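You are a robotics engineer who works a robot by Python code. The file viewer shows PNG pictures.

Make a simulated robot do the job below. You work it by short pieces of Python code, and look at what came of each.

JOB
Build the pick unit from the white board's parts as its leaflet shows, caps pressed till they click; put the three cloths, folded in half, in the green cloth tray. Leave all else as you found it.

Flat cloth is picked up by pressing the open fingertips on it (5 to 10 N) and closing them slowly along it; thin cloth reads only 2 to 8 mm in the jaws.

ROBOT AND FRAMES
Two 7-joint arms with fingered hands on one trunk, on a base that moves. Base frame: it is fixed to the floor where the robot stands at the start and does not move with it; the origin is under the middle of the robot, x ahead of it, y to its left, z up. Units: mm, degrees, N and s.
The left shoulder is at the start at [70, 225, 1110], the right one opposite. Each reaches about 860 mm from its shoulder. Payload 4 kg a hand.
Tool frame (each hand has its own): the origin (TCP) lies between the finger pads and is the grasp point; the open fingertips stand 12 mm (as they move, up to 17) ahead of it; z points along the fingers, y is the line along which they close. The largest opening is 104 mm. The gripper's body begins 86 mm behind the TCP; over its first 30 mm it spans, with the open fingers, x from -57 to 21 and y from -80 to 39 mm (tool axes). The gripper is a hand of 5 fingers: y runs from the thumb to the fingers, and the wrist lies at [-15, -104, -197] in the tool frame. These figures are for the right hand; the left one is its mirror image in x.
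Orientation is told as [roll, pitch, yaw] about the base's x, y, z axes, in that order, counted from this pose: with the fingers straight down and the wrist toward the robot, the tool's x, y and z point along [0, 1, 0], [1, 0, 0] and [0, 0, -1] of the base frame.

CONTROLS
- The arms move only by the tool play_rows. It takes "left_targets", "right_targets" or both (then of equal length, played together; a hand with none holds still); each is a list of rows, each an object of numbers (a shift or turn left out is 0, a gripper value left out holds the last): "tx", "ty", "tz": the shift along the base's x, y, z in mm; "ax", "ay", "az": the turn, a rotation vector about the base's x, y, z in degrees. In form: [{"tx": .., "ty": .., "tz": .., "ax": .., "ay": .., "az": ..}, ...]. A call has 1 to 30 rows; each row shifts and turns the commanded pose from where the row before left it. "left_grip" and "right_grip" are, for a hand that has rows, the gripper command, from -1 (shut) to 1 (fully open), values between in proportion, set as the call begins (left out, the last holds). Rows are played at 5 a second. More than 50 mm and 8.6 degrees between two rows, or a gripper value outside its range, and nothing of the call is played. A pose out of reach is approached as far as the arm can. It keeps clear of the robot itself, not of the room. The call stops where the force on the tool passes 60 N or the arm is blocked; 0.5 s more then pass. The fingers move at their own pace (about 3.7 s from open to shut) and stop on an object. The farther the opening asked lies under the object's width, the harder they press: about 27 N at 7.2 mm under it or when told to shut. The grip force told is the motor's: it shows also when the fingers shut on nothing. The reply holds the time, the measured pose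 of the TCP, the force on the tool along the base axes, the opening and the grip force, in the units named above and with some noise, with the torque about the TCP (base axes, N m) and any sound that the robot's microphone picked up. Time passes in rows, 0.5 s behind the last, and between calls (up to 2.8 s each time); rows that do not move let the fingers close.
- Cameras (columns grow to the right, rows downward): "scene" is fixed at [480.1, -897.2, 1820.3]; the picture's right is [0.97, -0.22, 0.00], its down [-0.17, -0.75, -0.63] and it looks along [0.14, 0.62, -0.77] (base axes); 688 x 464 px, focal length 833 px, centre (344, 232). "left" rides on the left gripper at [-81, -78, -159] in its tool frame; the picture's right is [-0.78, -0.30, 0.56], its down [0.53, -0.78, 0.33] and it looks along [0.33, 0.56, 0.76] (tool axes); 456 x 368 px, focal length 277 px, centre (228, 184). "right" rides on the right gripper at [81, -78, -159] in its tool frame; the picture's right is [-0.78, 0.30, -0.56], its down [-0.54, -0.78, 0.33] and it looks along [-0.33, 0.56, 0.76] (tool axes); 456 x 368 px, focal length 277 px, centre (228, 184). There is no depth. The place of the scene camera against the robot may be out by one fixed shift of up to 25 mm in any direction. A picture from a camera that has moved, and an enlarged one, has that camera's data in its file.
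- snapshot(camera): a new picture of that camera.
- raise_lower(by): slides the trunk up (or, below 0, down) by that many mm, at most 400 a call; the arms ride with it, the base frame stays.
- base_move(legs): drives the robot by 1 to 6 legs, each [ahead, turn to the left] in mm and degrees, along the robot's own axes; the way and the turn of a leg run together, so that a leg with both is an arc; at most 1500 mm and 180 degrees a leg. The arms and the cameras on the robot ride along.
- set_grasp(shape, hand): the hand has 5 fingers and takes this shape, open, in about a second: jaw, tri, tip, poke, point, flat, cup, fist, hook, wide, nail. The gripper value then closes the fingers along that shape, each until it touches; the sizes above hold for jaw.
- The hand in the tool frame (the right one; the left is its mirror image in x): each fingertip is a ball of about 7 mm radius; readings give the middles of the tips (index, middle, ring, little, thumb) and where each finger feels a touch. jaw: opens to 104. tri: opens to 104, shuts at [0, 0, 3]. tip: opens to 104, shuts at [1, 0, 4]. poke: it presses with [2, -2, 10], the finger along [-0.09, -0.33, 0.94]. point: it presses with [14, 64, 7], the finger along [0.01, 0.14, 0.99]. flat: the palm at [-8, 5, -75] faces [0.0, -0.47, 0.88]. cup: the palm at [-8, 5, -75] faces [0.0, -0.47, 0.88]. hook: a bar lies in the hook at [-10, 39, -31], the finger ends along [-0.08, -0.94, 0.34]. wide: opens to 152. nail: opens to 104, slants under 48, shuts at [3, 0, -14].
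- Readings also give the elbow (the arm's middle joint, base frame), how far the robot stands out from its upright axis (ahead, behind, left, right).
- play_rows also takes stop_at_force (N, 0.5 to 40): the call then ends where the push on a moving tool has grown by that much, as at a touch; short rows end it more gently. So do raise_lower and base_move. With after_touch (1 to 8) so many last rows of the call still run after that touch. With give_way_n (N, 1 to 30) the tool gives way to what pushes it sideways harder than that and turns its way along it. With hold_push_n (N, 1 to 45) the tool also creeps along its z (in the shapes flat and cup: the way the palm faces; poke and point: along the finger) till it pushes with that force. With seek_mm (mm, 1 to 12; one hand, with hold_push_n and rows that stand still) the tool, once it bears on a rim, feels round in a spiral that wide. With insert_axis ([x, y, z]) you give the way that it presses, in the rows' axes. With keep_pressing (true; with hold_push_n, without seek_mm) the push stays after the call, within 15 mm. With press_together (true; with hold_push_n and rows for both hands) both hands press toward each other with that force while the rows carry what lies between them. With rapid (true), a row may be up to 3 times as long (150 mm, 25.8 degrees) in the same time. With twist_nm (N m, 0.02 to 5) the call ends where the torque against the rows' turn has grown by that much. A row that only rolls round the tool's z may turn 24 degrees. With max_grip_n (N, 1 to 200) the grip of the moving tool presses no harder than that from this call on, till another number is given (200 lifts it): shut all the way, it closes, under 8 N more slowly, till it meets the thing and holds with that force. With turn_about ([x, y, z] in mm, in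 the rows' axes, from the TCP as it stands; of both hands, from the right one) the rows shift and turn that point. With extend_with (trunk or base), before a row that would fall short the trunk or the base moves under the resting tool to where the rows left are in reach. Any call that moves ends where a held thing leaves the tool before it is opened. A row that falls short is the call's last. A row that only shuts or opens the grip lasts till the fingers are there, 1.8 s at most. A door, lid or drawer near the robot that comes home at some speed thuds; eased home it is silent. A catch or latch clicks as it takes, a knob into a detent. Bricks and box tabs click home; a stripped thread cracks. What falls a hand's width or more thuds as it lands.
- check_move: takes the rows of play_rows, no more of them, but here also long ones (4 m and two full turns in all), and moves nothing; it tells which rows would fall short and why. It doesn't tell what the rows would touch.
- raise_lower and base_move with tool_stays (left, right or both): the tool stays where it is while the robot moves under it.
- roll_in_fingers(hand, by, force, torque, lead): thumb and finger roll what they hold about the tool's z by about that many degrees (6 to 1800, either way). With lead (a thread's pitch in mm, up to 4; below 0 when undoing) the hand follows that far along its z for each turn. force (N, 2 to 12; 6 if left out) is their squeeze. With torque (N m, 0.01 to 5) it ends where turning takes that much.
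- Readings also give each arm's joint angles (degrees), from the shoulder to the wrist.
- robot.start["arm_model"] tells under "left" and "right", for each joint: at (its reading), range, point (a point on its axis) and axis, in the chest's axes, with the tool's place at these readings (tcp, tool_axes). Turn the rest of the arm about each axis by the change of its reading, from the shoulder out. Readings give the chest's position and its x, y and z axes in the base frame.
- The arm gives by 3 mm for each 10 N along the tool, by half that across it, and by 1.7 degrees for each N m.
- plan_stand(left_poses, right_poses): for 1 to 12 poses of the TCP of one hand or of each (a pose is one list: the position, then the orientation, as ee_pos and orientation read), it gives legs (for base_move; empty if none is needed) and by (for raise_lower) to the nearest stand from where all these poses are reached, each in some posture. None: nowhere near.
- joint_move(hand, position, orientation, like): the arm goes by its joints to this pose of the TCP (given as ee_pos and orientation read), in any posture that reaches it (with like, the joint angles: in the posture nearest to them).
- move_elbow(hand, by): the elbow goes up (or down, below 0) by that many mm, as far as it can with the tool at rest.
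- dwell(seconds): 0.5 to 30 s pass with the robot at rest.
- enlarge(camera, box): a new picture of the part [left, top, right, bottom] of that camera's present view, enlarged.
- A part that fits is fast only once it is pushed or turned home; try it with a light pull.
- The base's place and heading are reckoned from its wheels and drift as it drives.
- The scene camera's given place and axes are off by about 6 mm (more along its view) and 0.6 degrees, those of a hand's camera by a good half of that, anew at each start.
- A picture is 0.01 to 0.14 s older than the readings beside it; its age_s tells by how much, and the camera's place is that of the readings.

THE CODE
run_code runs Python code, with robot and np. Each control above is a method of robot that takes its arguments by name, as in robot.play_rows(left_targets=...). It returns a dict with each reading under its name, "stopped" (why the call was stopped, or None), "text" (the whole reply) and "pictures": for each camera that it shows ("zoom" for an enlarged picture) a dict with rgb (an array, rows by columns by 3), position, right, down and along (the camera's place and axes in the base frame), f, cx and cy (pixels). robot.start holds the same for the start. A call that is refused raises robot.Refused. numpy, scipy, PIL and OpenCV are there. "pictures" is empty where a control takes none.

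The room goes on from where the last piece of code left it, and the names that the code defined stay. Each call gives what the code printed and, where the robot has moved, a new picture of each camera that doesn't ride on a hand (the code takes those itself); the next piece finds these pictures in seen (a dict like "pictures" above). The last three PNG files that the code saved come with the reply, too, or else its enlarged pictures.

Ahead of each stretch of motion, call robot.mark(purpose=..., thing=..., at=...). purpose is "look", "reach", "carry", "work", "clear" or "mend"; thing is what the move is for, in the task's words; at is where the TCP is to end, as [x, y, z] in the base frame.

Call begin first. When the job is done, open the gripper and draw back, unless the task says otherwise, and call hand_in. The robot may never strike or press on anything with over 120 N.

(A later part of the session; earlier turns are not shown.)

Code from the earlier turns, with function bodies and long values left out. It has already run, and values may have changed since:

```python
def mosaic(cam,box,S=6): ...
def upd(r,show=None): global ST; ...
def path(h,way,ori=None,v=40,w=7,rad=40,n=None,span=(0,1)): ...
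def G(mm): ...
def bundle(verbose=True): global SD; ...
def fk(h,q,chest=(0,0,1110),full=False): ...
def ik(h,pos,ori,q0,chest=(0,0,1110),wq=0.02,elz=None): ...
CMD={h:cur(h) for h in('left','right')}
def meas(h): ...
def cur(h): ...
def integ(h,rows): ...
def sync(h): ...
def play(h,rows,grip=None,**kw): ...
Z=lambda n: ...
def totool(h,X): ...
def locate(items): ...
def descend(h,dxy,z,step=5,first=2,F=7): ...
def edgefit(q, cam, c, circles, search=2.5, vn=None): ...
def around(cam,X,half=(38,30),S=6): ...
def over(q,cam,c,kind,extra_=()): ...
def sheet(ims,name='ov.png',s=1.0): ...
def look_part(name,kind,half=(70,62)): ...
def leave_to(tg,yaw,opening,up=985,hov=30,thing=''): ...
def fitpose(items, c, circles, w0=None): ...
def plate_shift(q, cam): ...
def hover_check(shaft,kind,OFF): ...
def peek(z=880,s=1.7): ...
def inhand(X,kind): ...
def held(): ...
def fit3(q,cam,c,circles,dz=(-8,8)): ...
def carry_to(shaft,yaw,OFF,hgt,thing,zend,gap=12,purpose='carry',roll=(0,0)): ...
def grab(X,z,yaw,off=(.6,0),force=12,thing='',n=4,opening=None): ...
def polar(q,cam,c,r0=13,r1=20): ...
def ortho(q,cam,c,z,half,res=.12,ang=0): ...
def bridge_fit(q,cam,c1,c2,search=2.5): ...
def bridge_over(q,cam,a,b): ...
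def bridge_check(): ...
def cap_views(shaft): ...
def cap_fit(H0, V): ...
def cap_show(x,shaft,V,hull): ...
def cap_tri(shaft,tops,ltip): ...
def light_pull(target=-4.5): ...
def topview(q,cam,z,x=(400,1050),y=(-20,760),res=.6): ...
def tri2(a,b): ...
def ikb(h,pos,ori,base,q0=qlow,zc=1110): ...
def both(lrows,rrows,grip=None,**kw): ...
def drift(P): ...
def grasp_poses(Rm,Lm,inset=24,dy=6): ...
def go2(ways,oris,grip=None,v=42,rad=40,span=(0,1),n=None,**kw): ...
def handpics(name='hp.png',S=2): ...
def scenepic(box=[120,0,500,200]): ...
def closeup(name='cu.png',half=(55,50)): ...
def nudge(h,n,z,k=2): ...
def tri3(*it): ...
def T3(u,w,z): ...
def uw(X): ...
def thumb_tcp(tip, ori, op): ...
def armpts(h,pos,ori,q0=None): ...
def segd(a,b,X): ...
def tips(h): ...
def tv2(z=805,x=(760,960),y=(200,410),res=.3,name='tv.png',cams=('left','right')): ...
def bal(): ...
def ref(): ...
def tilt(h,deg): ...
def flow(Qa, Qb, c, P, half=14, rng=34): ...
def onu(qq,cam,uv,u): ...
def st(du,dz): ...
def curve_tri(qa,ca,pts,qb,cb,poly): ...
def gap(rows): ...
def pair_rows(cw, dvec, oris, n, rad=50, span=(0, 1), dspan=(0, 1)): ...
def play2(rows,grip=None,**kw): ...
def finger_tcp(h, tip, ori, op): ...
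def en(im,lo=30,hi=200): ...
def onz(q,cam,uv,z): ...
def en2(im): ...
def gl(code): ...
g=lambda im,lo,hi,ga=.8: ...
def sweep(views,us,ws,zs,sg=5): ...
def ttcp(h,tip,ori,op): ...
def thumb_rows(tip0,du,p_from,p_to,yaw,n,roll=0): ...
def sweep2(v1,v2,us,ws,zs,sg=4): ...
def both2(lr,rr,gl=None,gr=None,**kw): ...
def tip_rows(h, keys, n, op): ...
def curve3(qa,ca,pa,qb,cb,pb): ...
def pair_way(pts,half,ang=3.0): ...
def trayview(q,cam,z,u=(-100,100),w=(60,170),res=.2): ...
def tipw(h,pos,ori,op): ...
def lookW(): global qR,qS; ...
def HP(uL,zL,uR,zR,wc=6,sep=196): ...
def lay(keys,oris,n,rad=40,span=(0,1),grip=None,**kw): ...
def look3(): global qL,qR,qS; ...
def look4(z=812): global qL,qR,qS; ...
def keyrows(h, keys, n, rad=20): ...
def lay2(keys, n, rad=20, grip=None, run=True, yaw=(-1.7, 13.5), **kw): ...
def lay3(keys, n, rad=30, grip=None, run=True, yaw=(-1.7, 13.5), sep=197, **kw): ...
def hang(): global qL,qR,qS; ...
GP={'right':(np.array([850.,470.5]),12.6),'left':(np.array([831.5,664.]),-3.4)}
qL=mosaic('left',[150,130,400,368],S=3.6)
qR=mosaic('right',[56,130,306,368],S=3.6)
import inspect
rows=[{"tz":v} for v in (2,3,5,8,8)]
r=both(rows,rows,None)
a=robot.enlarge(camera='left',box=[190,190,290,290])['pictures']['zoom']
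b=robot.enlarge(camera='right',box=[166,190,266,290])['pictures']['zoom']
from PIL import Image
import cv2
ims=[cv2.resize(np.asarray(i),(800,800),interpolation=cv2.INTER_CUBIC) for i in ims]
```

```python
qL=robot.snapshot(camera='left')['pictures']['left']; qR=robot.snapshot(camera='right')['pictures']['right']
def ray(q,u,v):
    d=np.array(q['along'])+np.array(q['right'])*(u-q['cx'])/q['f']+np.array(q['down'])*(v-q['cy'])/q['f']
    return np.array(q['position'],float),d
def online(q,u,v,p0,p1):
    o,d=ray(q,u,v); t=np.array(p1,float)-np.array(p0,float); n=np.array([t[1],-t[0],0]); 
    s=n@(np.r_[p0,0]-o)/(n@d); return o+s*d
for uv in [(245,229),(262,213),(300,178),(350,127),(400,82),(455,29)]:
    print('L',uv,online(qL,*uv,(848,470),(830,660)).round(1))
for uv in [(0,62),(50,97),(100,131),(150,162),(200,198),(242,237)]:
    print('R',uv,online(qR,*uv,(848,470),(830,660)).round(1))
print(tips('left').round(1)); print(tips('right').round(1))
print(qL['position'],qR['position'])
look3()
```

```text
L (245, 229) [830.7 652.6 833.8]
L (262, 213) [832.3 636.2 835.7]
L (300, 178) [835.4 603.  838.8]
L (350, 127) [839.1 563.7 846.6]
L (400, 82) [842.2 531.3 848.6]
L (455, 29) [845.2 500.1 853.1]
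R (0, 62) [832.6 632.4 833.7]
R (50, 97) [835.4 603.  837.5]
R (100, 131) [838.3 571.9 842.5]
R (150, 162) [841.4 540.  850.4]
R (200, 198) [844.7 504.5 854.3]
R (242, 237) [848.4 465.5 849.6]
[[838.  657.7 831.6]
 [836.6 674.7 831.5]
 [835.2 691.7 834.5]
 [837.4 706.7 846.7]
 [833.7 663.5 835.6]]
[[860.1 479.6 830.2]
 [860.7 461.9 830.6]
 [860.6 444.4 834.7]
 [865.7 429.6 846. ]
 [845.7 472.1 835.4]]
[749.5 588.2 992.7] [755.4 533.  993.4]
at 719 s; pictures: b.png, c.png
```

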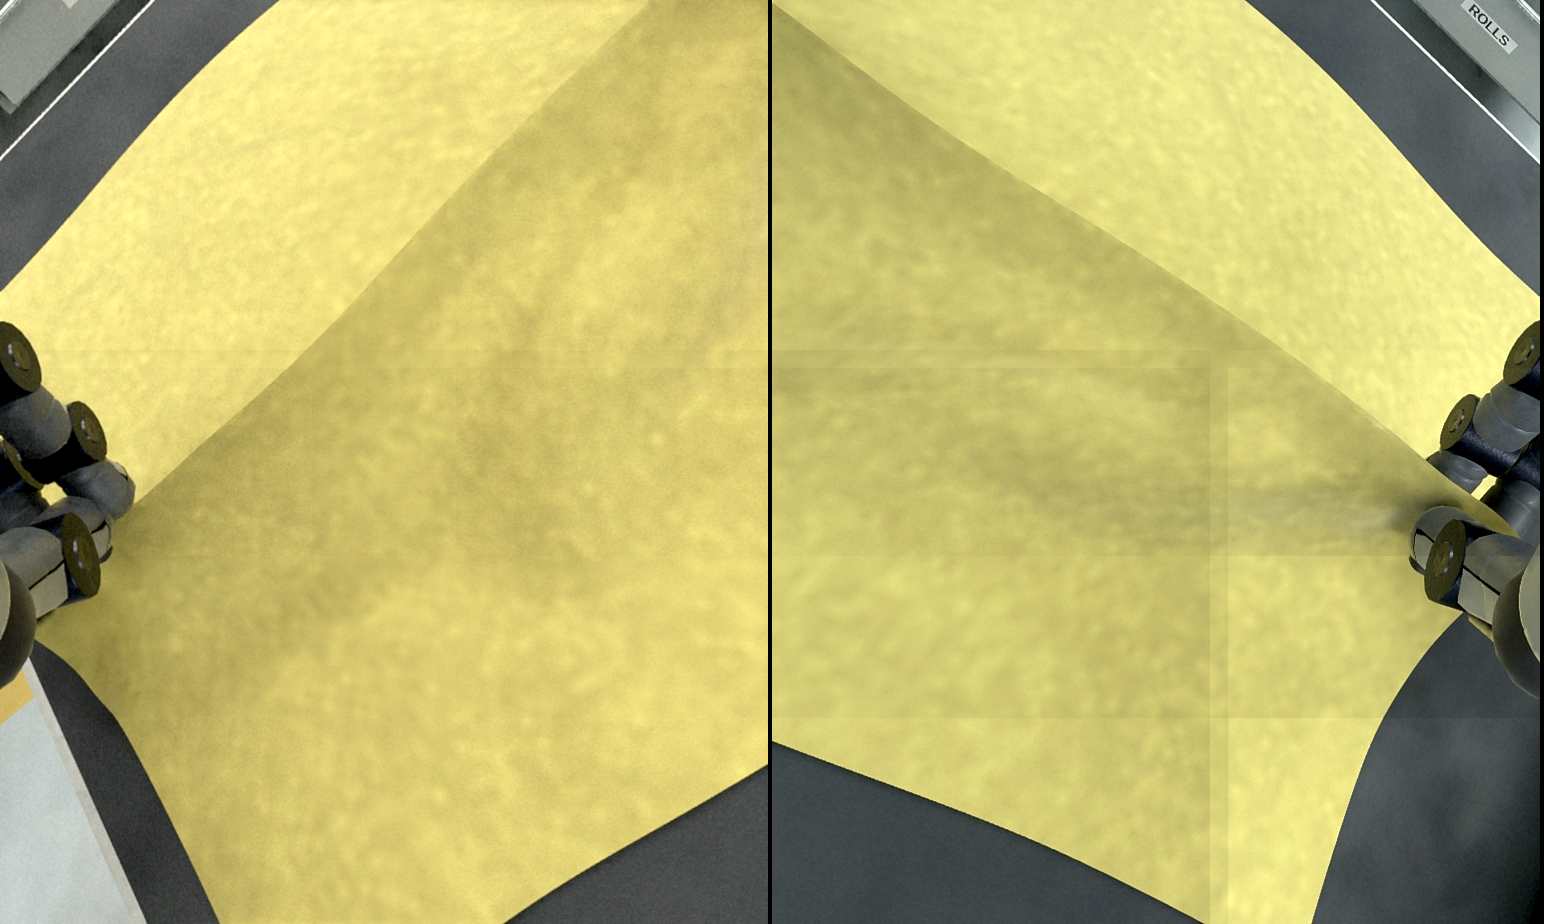

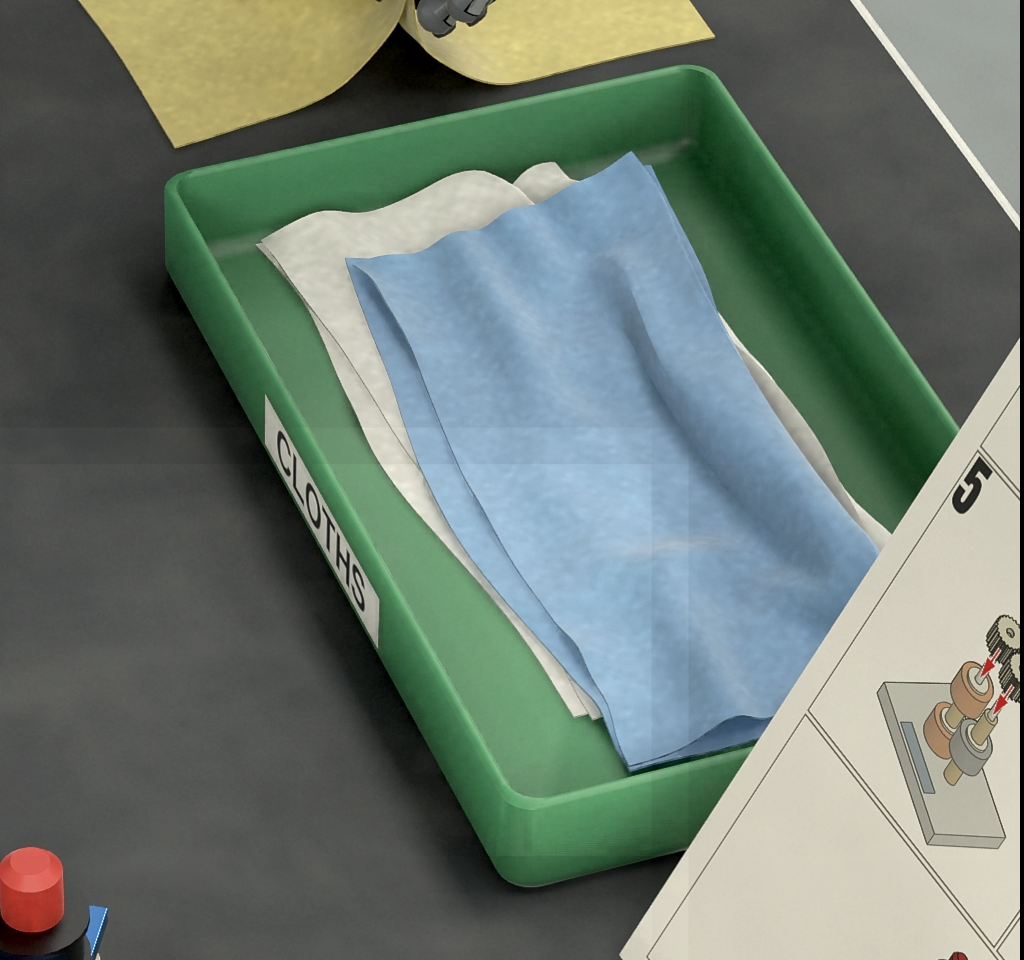

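```python
def raw2(lr,rr,lg=None,rg=None,**kw):
    a={}
    if lr is not None: a['left_targets']=lr
    if rr is not None: a['right_targets']=rr
    c=robot.check_move(**a)
    if 'short' in c['text'] and 'no row' not in c['text'].lower(): print('CHECK:',c['text'][:300])
    if lg is not None: a['left_grip']=lg
    if rg is not None: a['right_grip']=rg
    r=robot.play_rows(**a,**kw)
    for h in ('left','right'):
        print(h,r[h+'_ee_pos'],r[h+'_orientation'],'F',r[h+'_ft_force'],'open',r[h+'_opening'],'gf',r[h+'_gripper_force'])
    if r['stopped']: print('STOP',r['stopped'])
    return r
import dis
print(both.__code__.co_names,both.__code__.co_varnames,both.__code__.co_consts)
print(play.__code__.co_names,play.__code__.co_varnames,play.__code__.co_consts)
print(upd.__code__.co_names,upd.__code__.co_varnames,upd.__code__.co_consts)
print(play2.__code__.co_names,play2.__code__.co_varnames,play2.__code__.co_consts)
print(CMD)
```

```text
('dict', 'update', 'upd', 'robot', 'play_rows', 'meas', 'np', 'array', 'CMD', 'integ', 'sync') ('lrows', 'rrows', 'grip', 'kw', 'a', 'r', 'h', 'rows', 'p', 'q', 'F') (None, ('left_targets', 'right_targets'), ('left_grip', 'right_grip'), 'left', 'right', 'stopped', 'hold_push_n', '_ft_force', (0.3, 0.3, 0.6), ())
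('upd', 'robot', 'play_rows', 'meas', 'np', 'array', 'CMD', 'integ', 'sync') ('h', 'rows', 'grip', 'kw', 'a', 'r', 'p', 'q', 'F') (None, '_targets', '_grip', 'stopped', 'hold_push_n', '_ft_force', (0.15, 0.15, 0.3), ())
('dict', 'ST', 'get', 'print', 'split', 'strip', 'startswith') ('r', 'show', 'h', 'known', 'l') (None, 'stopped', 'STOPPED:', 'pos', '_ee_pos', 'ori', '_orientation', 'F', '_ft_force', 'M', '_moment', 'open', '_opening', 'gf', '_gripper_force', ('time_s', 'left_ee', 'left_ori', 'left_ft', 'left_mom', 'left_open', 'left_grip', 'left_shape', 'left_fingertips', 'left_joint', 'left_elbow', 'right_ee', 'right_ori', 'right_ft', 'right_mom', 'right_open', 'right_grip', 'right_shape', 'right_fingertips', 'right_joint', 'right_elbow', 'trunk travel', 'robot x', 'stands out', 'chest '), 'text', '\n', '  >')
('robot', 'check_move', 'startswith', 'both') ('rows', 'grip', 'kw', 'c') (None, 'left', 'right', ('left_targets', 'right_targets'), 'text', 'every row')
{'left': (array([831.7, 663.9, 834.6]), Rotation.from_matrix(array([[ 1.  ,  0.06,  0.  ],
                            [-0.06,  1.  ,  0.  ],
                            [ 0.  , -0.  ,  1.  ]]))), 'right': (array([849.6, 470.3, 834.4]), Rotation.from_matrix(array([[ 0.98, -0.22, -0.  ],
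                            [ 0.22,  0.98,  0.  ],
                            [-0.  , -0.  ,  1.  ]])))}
at 719 s; pictures: none, as the robot has not moved
```

```python
robot.mark(purpose="mend",thing="yellow cloth",at=[831,664,838])
lr=[{"tz":1},{"tz":1},{"tz":1},{"tz":1},{},{},{},{}]
rr=[{"tz":3,"ty":0.3,"ax":0.5} for _ in range(8)]
c=robot.check_move(left_targets=lr,right_targets=rr); assert c['text'].startswith('every row'),c['text']
r=both(lr,rr,None,left_grip=G(44))
handpics()
qL=robot.snapshot(camera='left')['pictures']['left']; qR=robot.snapshot(camera='right')['pictures']['right']
print(tips('left').round(1))
```

```text
left pos [831.6, 663.9, 838.3] ori [-0.1, 0.0, -3.7] F [0.6, -0.6, 0.2] M [0.16, 0.19, -0.02] open 43.3 gf 0.1
right pos [850.3, 473.1, 858.2] ori [3.7, -1.0, 12.7] F [0.1, 0.4, -0.4] M [-0.02, -0.09, -0.06] open 3.8 gf 18.4
  > left joints allow a turn about the tool's z of: [70.0, -100.0]
  > right joints allow a turn about the tool's z of: [50.0, -70.0]
[[860.6 655.3 833.7]
 [861.4 673.1 834.4]
 [862.6 690.  838.8]
 [865.2 704.8 850.1]
 [801.9 664.7 835.5]]
at 722 s; pictures: scene, hp.png
```

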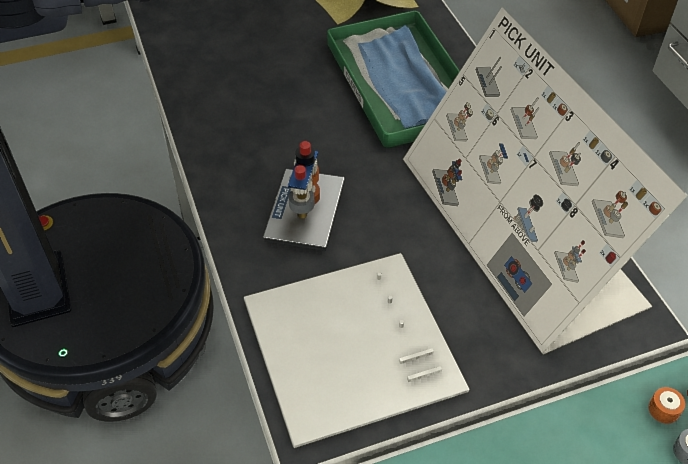

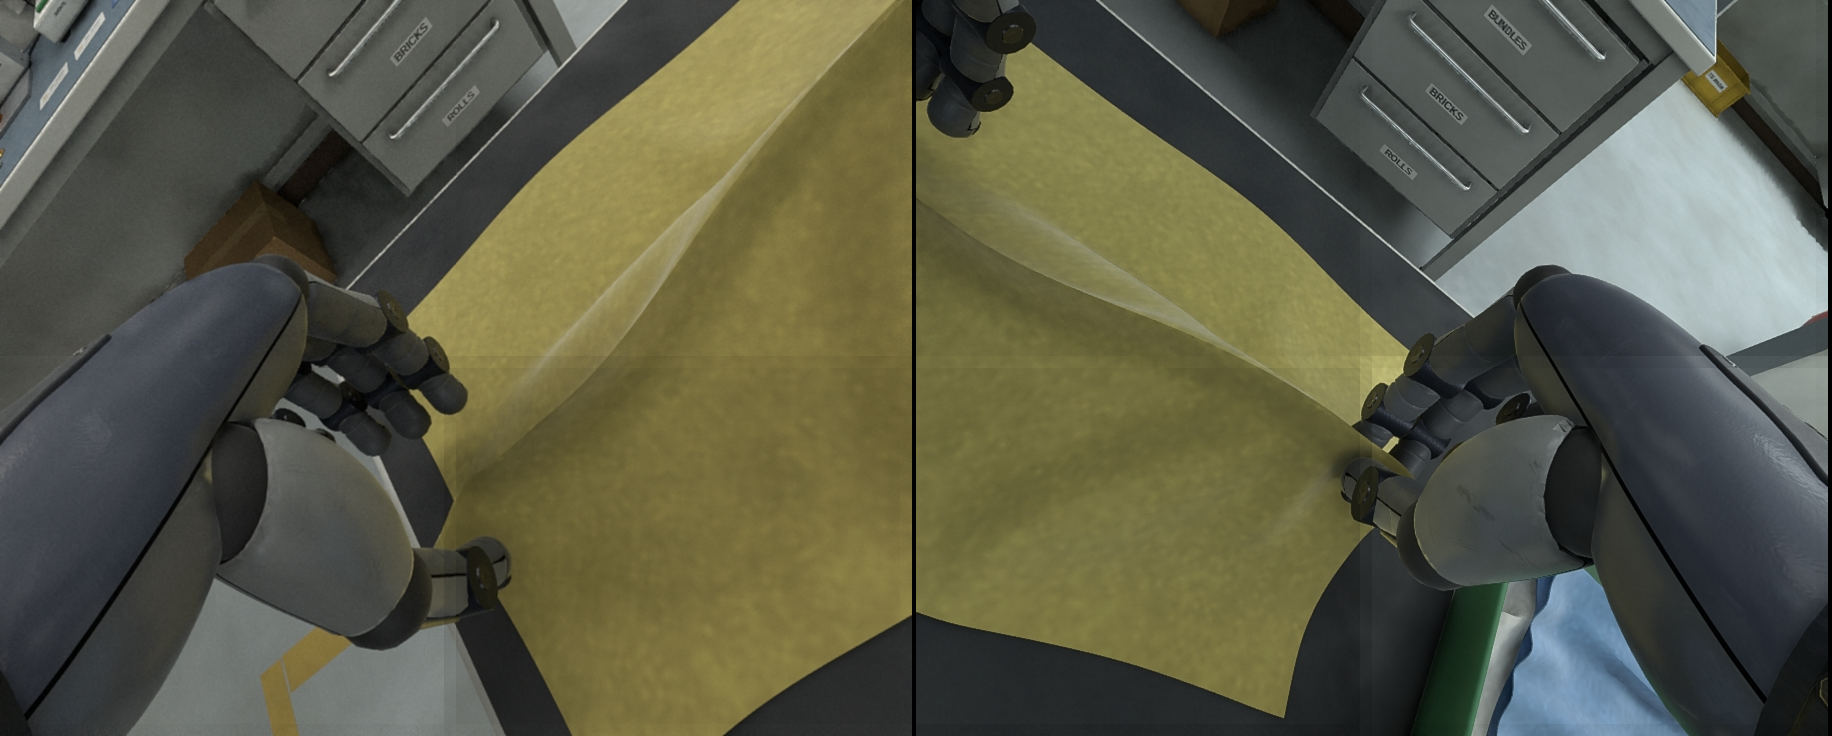

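```python
zA=robot.enlarge(camera='left',box=[190,175,314,275])['pictures']['zoom']
zB=robot.enlarge(camera='right',box=[0,40,124,140])['pictures']['zoom']
def proj(q,X):
    d=np.array(X,float)-np.array(q['position']); z=d@np.array(q['along'])
    return np.array([q['cx']+q['f']*(d@np.array(q['right']))/z,q['cy']+q['f']*(d@np.array(q['down']))/z])
def st(im):
    im=np.asarray(im).astype(float); lo,hi=np.percentile(im,[1,99.5]); return np.clip((im-lo)/(hi-lo)*255,0,255).astype(np.uint8)
Image.fromarray(np.hstack([cv2.resize(st(z['rgb']),None,fx=2,fy=2,interpolation=cv2.INTER_CUBIC) for z in (zA,zB)])).save('z.png')
for z in (815,825,835,845):
    o,d=ray(qL,227,249); print(z,(o+d*(z-o[2])/d[2]).round(1))
```

```text
815 [836.9 683.1 815. ]
825 [832.1 677.9 825. ]
835 [827.3 672.7 835. ]
845 [822.5 667.5 845. ]
at 722 s; pictures: z.png
```

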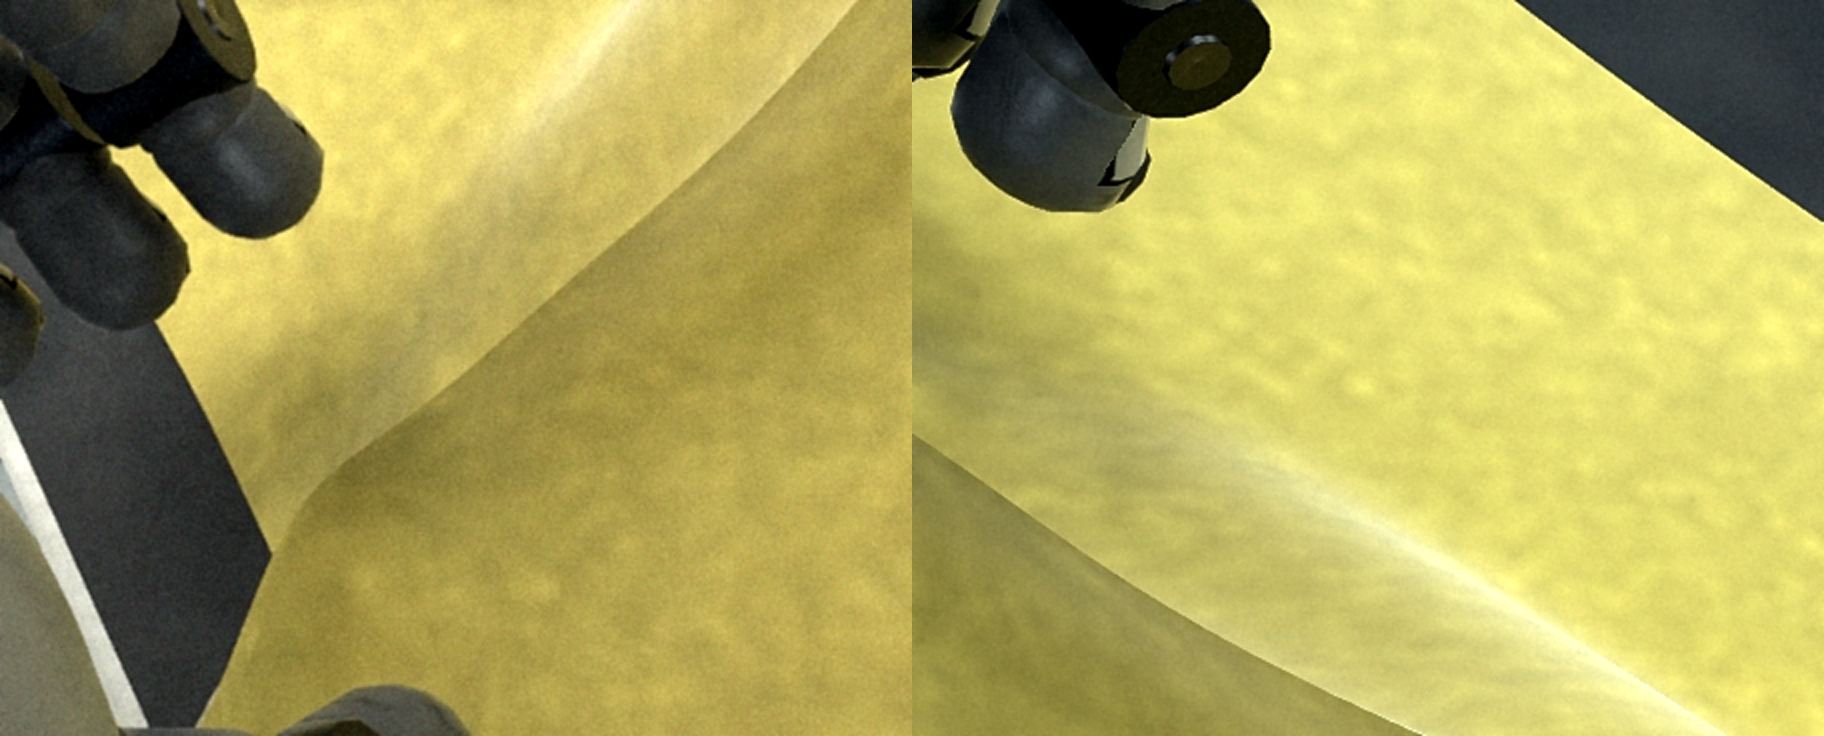

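```python
robot.mark(purpose="mend",thing="yellow cloth",at=[829,660,823])
rows=[{"tz":-3.75,"ty":-1,"tx":-0.5} for _ in range(4)]
c=robot.check_move(left_targets=rows); assert c['text'].startswith('every row'),c['text']
r=play('left',rows)
zC=robot.enlarge(camera='left',box=[190,175,314,275])['pictures']['zoom']
zD=robot.enlarge(camera='right',box=[0,40,124,140])['pictures']['zoom']
Image.fromarray(np.hstack([cv2.resize(st(z['rgb']),None,fx=2,fy=2,interpolation=cv2.INTER_CUBIC) for z in (zC,zD)])).save('z.png')
handpics()
print(tips('left').round(1))
```

```text
left pos [829.1, 660.4, 823.4] ori [0.0, 0.0, -3.7] F [0.4, -2.5, 0.9] M [0.41, 0.29, 0.2] open 43.3 gf 0.0
  > left joints allow a turn about the tool's z of: [60.0, -100.0]
[[858.1 651.8 818.8]
 [858.9 669.6 819.5]
 [860.1 686.5 823.9]
 [862.7 701.3 835.3]
 [799.4 661.2 820.6]]
at 723 s; pictures: scene, z.png, hp.png
```

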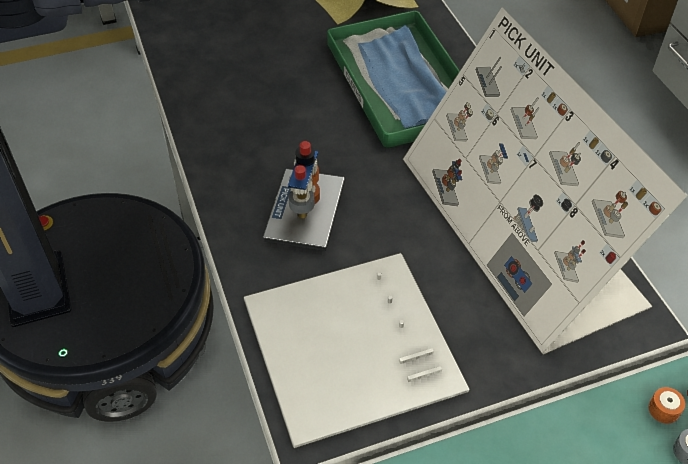

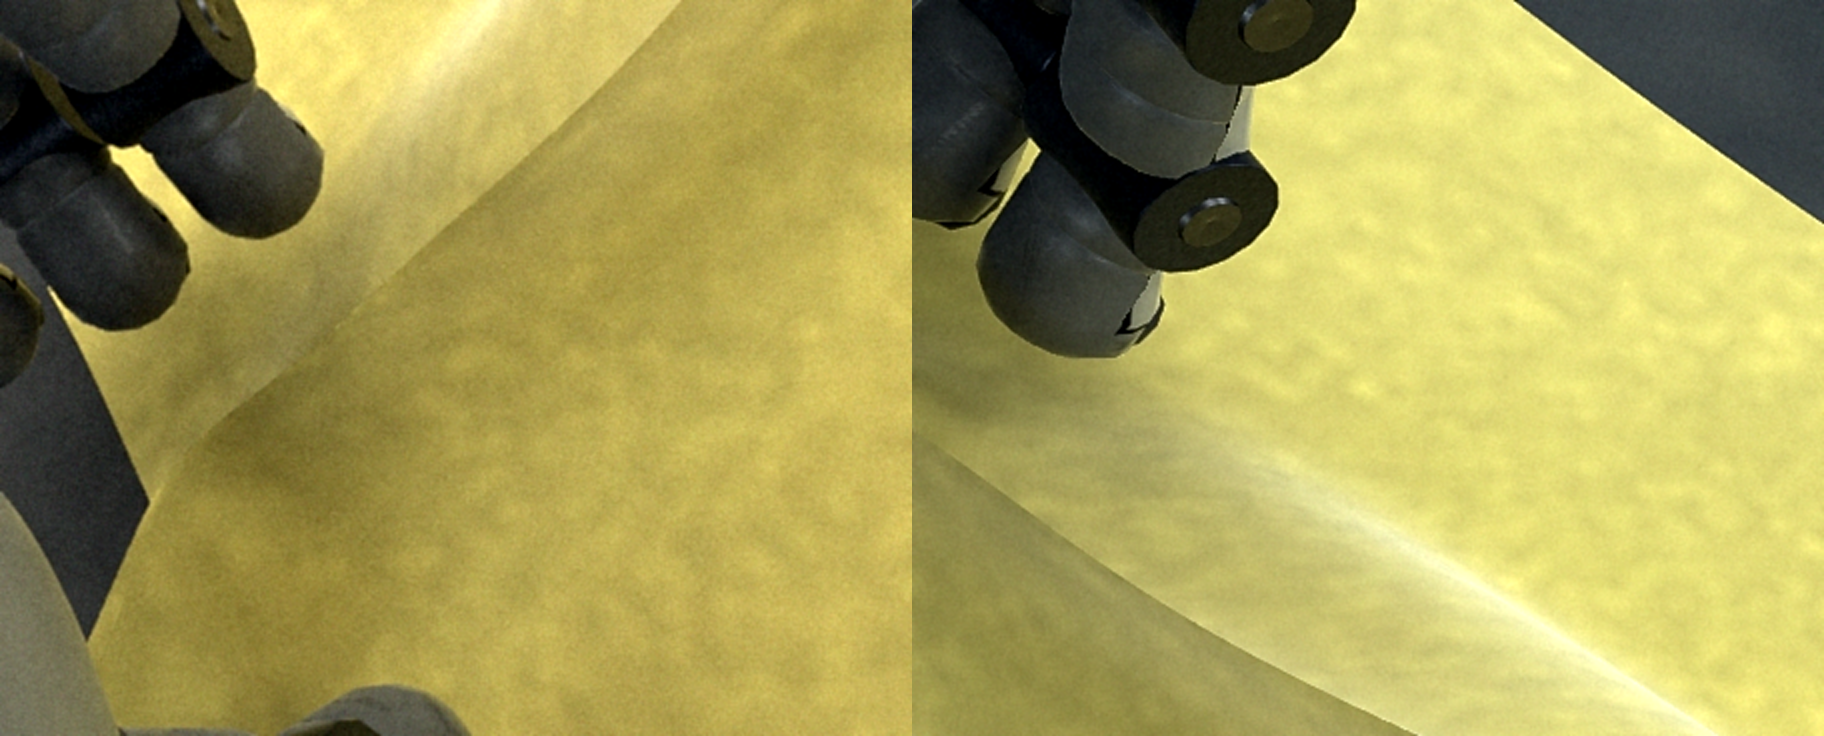

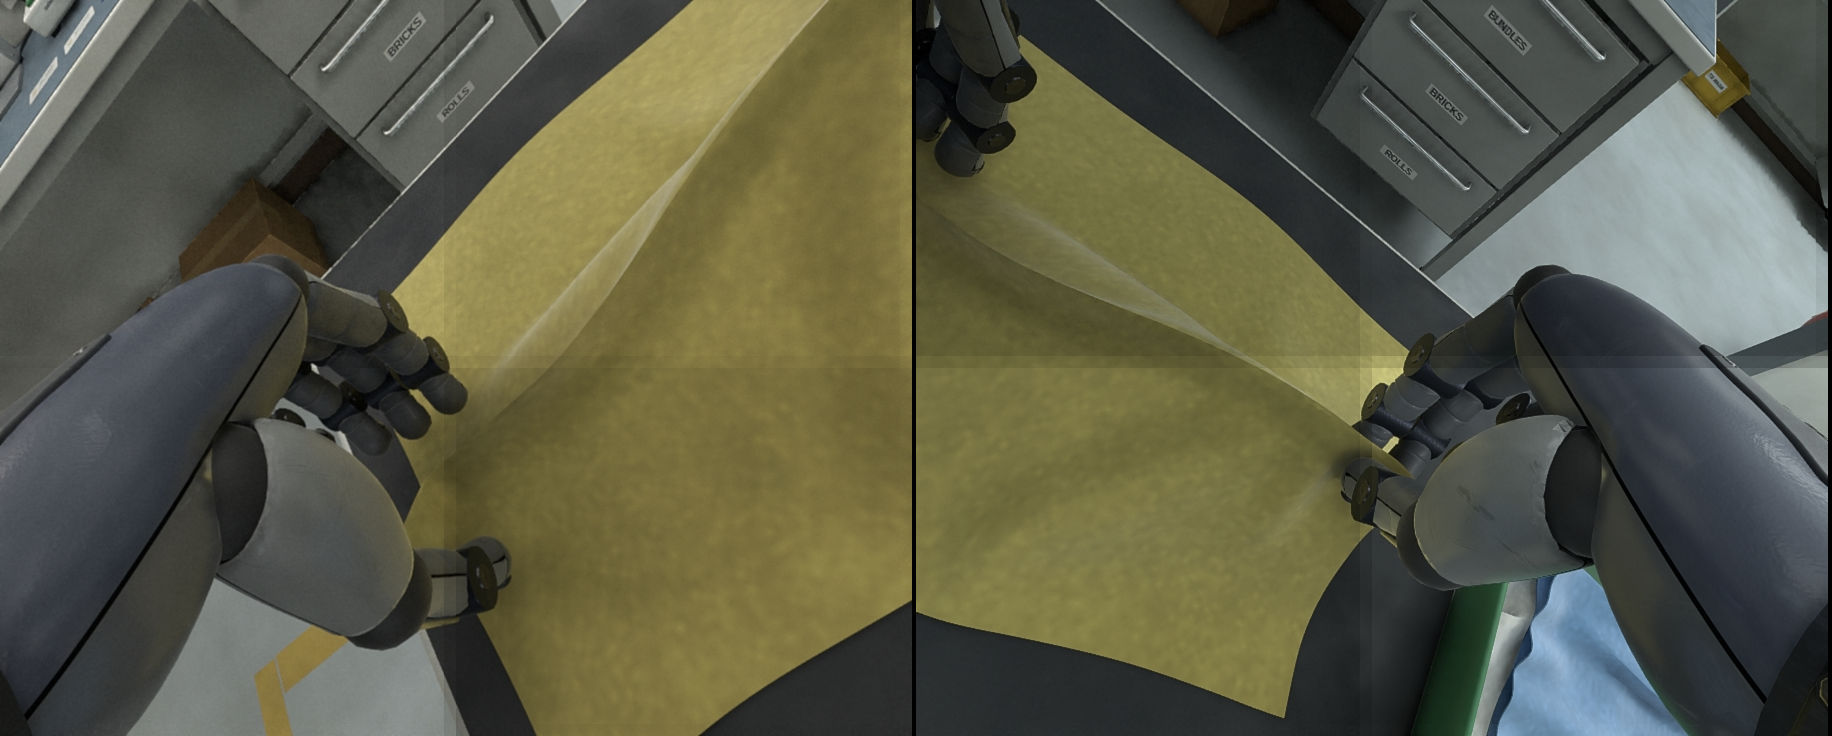

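```python
def tri2(a,b):
    A=np.zeros((3,3));B=np.zeros(3)
    for o,d in (a,b):
        d=d/np.linalg.norm(d);M=np.eye(3)-np.outer(d,d);A+=M;B+=M@o
    X=np.linalg.solve(A,B)
    return X,[np.linalg.norm(np.cross(X-o,d/np.linalg.norm(d))) for o,d in (a,b)]
print(tri2(ray(zA,271.5/2,554/2),ray(zC,149/2,503/2)))
print(tri2(ray(zA,335/2,470/2),ray(zC,222/2,419/2)))
# check on the left index tip seen by the right camera, and ridge on line
for z in (812,820,828,836):
    for uv in [(149,503),(222,419),(340,322),(500,180)]:
        o,d=ray(zC,uv[0]/2,uv[1]/2); print(z,uv,(o+d*(z-o[2])/d[2]).round(1),end=' | ')
    print()
for z in (812,820,828,836,845):
    for uv in [(0,437),(160,555),(320,650),(500,732)]:
        o,d=ray(zD,uv[0]/2,uv[1]/2); print(z,uv,(o+d*(z-o[2])/d[2]).round(1),end=' | ')
    print()
```

```text
(array([828.77, 673.99, 831.71]), [np.float64(1.0566040058175745), np.float64(1.056604005817556)])
(array([836.99, 668.73, 822.16]), [np.float64(1.0239492136637331), np.float64(1.0239492136635515)])
812 (149, 503) [840.3 684.8 812. ] | 812 (222, 419) [843.4 673.2 812. ] | 812 (340, 322) [844.6 656.6 812. ] | 812 (500, 180) [847.1 634.7 812. ] | 
820 (149, 503) [835.9 680.1 820. ] | 820 (222, 419) [838.8 669.  820. ] | 820 (340, 322) [840.  653.2 820. ] | 820 (500, 180) [842.4 632.3 820. ] | 
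828 (149, 503) [831.5 675.3 828. ] | 828 (222, 419) [834.3 664.9 828. ] | 828 (340, 322) [835.4 649.9 828. ] | 828 (500, 180) [837.7 630.  828. ] | 
836 (149, 503) [827.1 670.6 836. ] | 836 (222, 419) [829.7 660.7 836. ] | 836 (340, 322) [830.8 646.5 836. ] | 836 (500, 180) [833.  627.6 836. ] | 
812 (0, 437) [839.7 650.5 812. ] | 812 (160, 555) [841.  633.7 812. ] | 812 (320, 650) [844.1 618.3 812. ] | 812 (500, 732) [849.8 602.1 812. ] | 
820 (0, 437) [836.5 645.7 820. ] | 820 (160, 555) [837.7 629.5 820. ] | 820 (320, 650) [840.7 614.7 820. ] | 820 (500, 732) [846.2 599.1 820. ] | 
828 (0, 437) [833.3 640.9 828. ] | 828 (160, 555) [834.4 625.3 828. ] | 828 (320, 650) [837.3 611.1 828. ] | 828 (500, 732) [842.6 596.1 828. ] | 
836 (0, 437) [830. 636. 836.] | 836 (160, 555) [831.2 621.2 836. ] | 836 (320, 650) [833.9 607.5 836. ] | 836 (500, 732) [839.  593.1 836. ] | 
845 (0, 437) [826.4 630.6 845. ] | 845 (160, 555) [827.5 616.4 845. ] | 845 (320, 650) [830.1 603.4 845. ] | 845 (500, 732) [834.9 589.8 845. ] |
at 723 s; pictures: none, as the robot has not moved
```

```python
robot.mark(purpose="reach",thing="yellow cloth",at=[833,659,813.5])
p,q=CMD['left']; d=np.array([833,659,813.6])-p
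ay=np.array([0,1,0])
rows=[{"tx":d[0]/3,"ty":d[1]/3,"tz":d[2]/3,"ay":-0.6} for _ in range(3)]+[{}]
c=robot.check_move(left_targets=rows); assert c['text'].startswith('every row'),c['text']
r=play('left',rows)
print(tips('left').round(1))
zE=robot.enlarge(camera='left',box=[170,175,294,300])['pictures']['zoom']
r=play('left',Z(5),G(16),max_grip_n=18)
print(tips('left').round(1))
zF=robot.enlarge(camera='left',box=[170,175,294,300])['pictures']['zoom']
Image.fromarray(np.hstack([cv2.resize(st(z['rgb']),None,fx=2,fy=2,interpolation=cv2.INTER_CUBIC) for z in (zE,zF)])).save('z.png')
```

```text
left pos [833.3, 658.2, 813.3] ori [-0.1, -1.7, -3.7] F [0.7, -1.2, 0.8] M [0.36, 0.33, 0.19] open 43.3 gf 0.0
  > left joints allow a turn about the tool's z of: [60.0, -100.0]
[[862.4 649.6 809.6]
 [863.2 667.4 810.2]
 [864.3 684.3 814.6]
 [866.5 699.2 826. ]
 [803.7 659.  809.6]]
STOPPED: stopped in row 5 (left hand): the held thing left the tool; the commanded pose is now the measured one
left pos [833.3, 658.3, 813.2] ori [0.0, -1.7, -3.7] F [0.9, -1.1, 0.7] M [0.35, 0.35, 0.19] open 12.9 gf 0.1
  > left_mean force: [0.72, -1.15, 0.68]
  > right_mean force: [0.27, 0.79, -0.08]
  > left joints allow a turn about the tool's z of: [60.0, -100.0]
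  > stopped in row 5 (left hand): the held thing left the tool; the commanded pose is now the measured one
[[847.8 651.6 810.1]
 [848.4 667.5 809.3]
 [849.7 685.  814. ]
 [853.3 699.7 825.4]
 [817.4 659.4 809.8]]
at 726 s; pictures: scene, z.png
```

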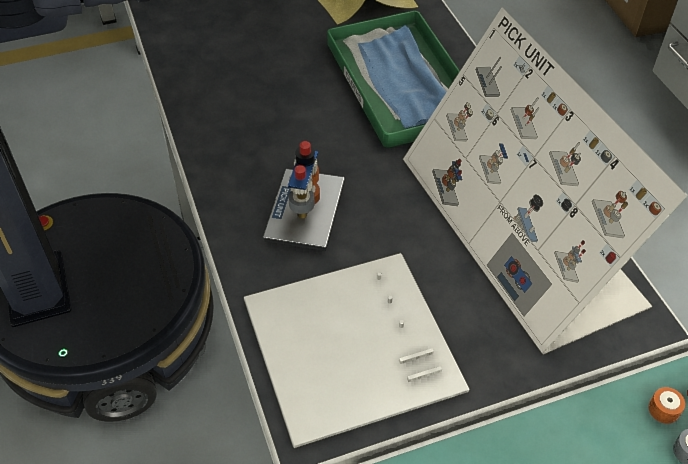

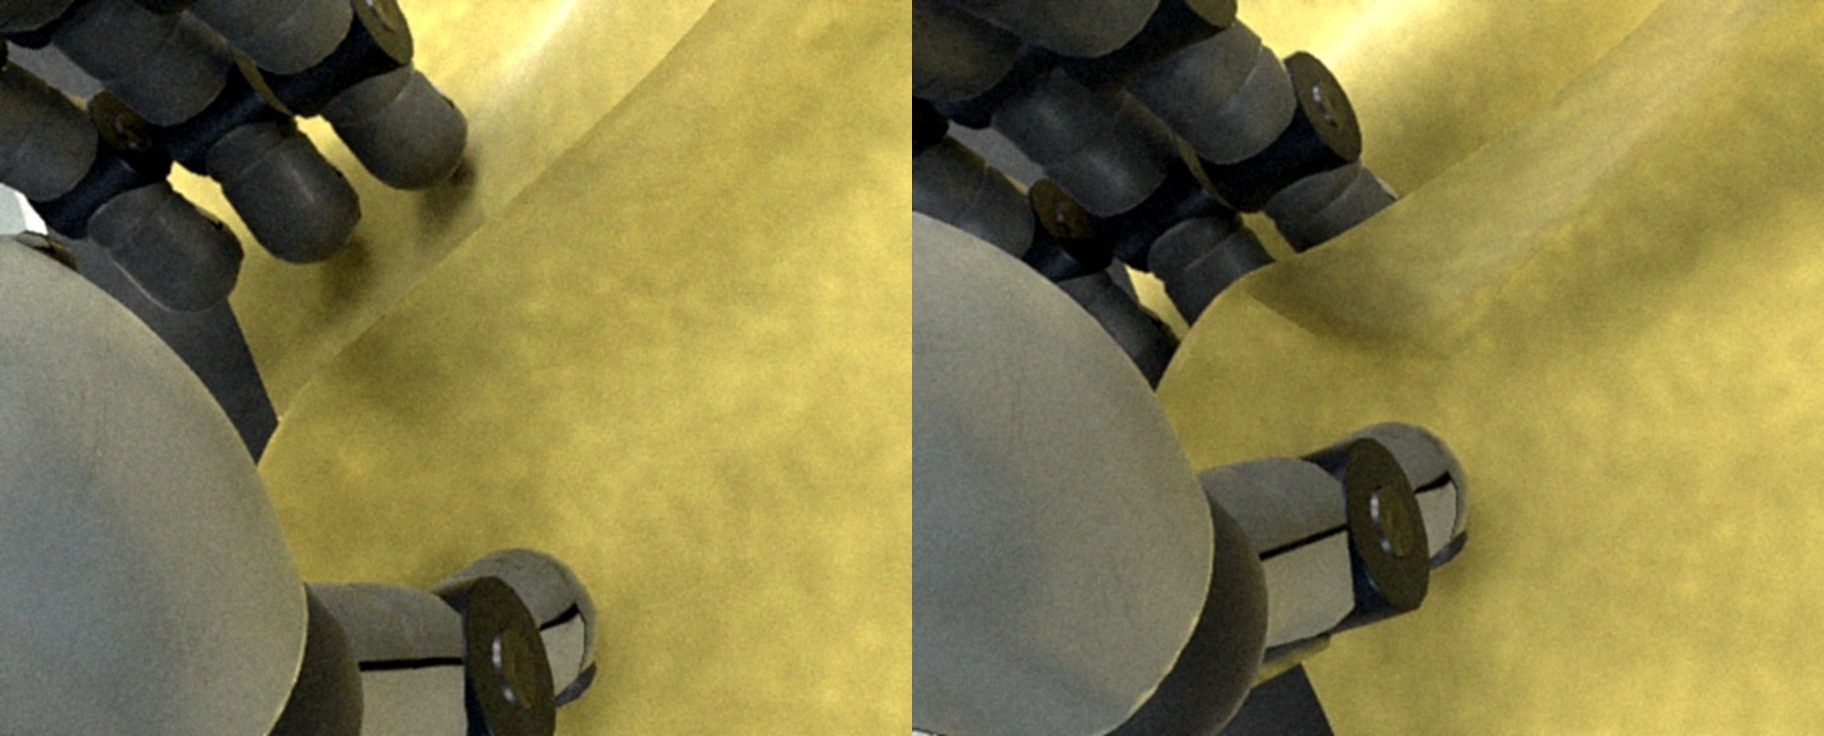

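```python
zG=robot.enlarge(camera='left',box=[195,190,285,265])['pictures']['zoom']
zH=robot.enlarge(camera='right',box=[0,55,112,145])['pictures']['zoom']
Image.fromarray(np.hstack([cv2.resize(st(z['rgb']),None,fx=2,fy=2,interpolation=cv2.INTER_CUBIC) for z in (zG,zH)])).save('z.png')
handpics()
```

```text
at 726 s; pictures: z.png, hp.png
```

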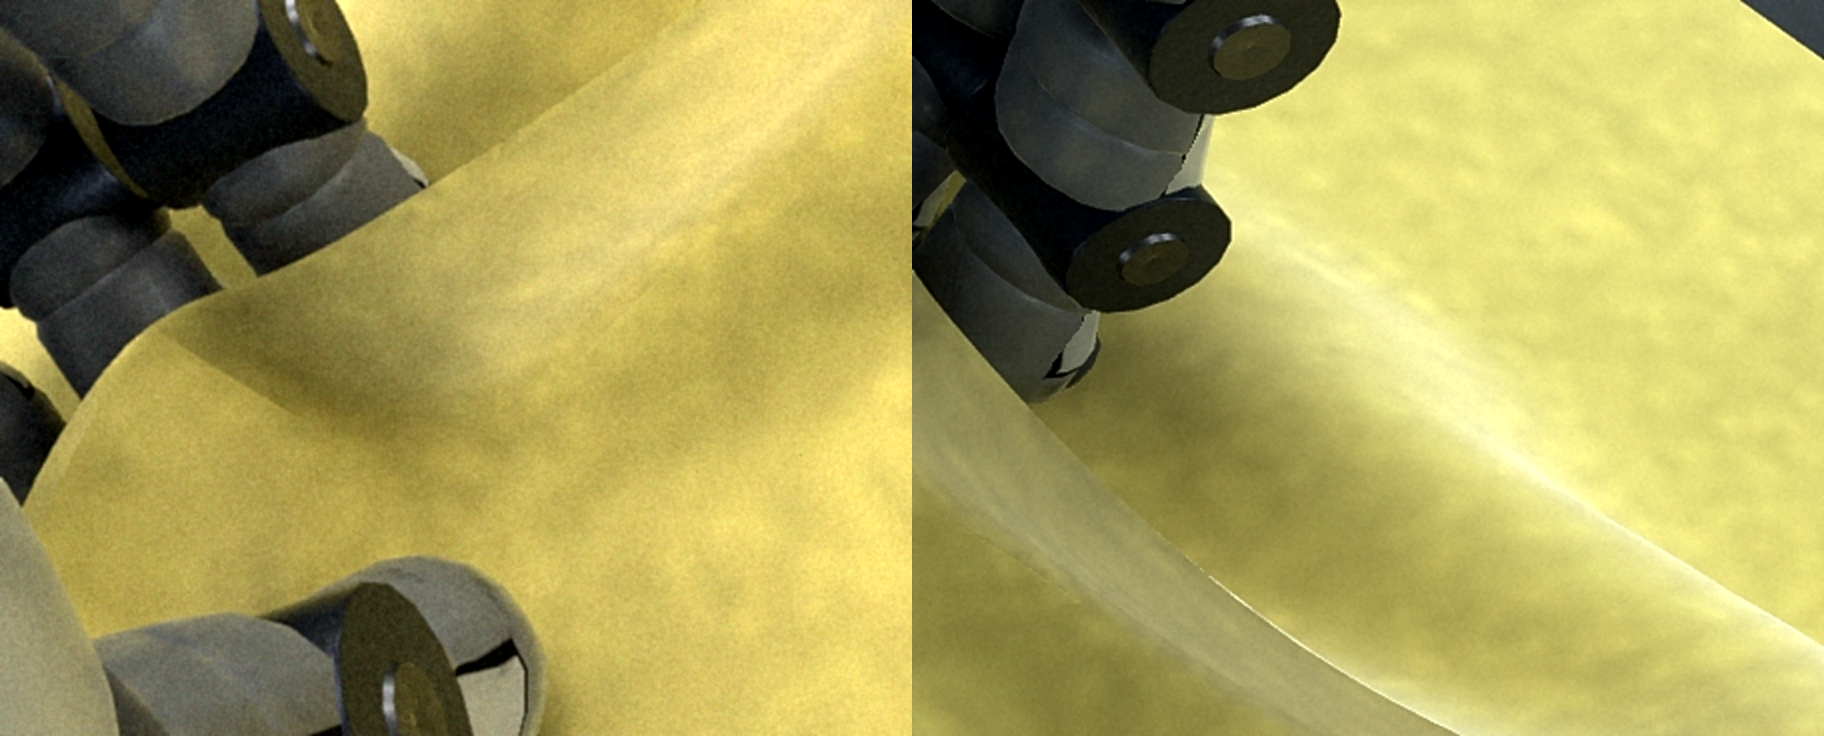

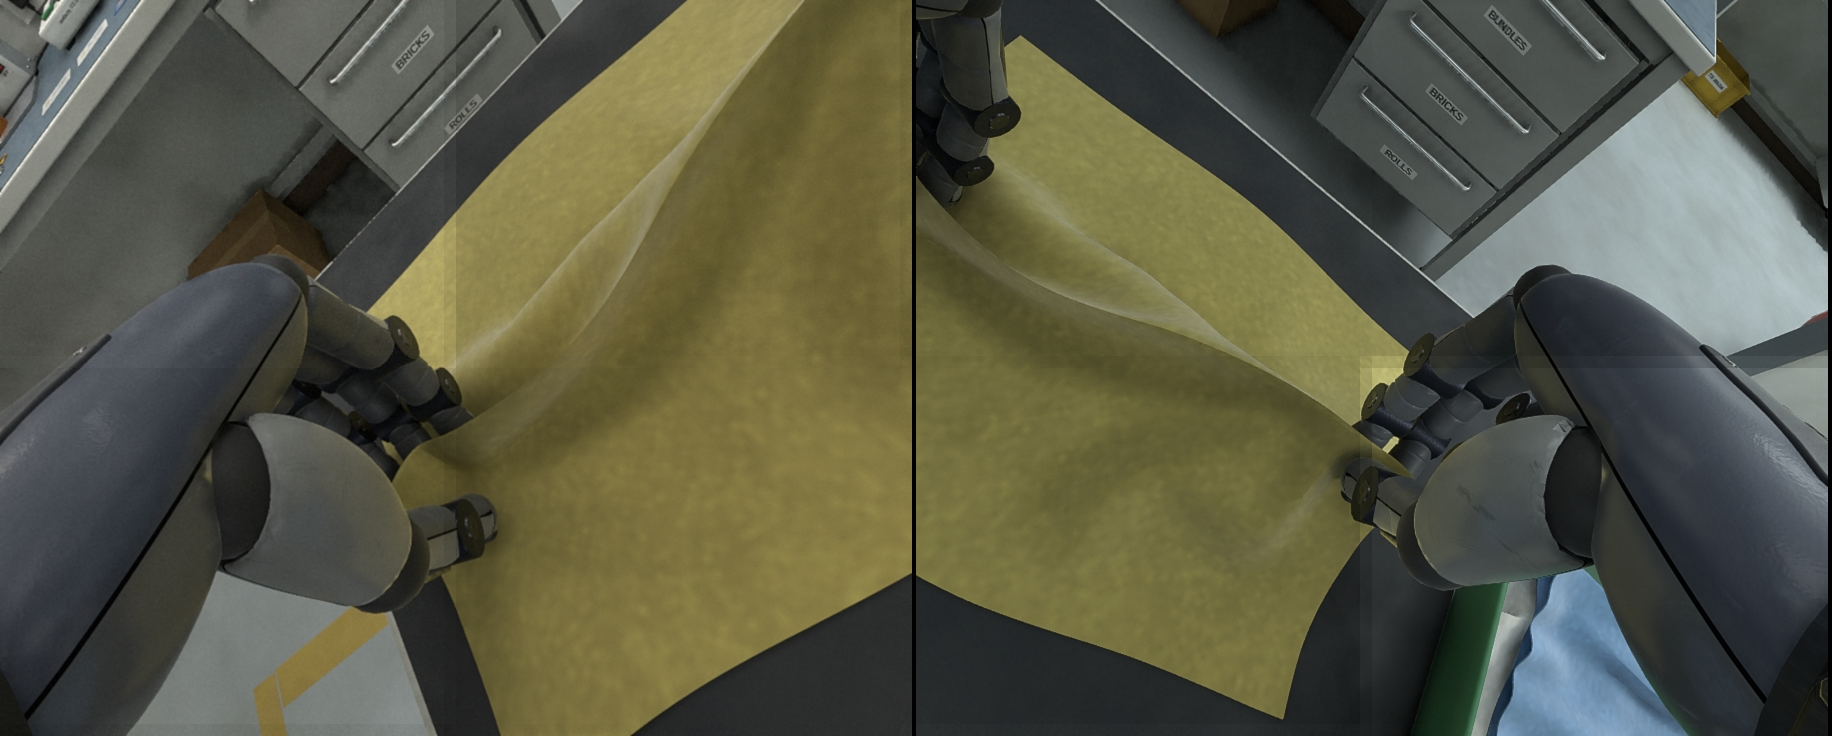

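```python
robot.mark(purpose="reach",thing="yellow cloth",at=[835,658,813.5])
CMD['left']=meas('left')
r=play('left',[{"tx":1,"tz":0.1},{"tx":1,"tz":0.1}]+Z(4),-1,max_grip_n=18)
print(tips('left').round(1)); print(r['left_fingertips'])
zG=robot.enlarge(camera='left',box=[195,190,285,265])['pictures']['zoom']
zH=robot.enlarge(camera='right',box=[0,55,112,145])['pictures']['zoom']
Image.fromarray(np.hstack([cv2.resize(st(z['rgb']),None,fx=2,fy=2,interpolation=cv2.INTER_CUBIC) for z in (zG,zH)])).save('z.png')
```

```text
left pos [835.0, 657.9, 814.3] ori [-0.1, -1.7, -3.7] F [0.1, -1.0, 1.3] M [0.29, 0.26, 0.09] open 0.0 gf 18.0
  > left_mean force: [0.33, -1.03, 1.13]
  > right_mean force: [0.25, 0.93, -0.13]
  > left joints allow a turn about the tool's z of: [60.0, -100.0]
[[838.  647.5 810.4]
 [837.3 669.3 809.9]
 [837.  685.6 814.6]
 [838.9 700.6 826.5]
 [828.9 657.3 808.8]]
[[-10.2, 3.5, 4.0], [11.5, 1.4, 4.4], [27.8, 0.2, -0.3], [42.8, 1.5, -12.2], [-1.0, -6.2, 5.3]]
at 728 s; pictures: scene, z.png
```

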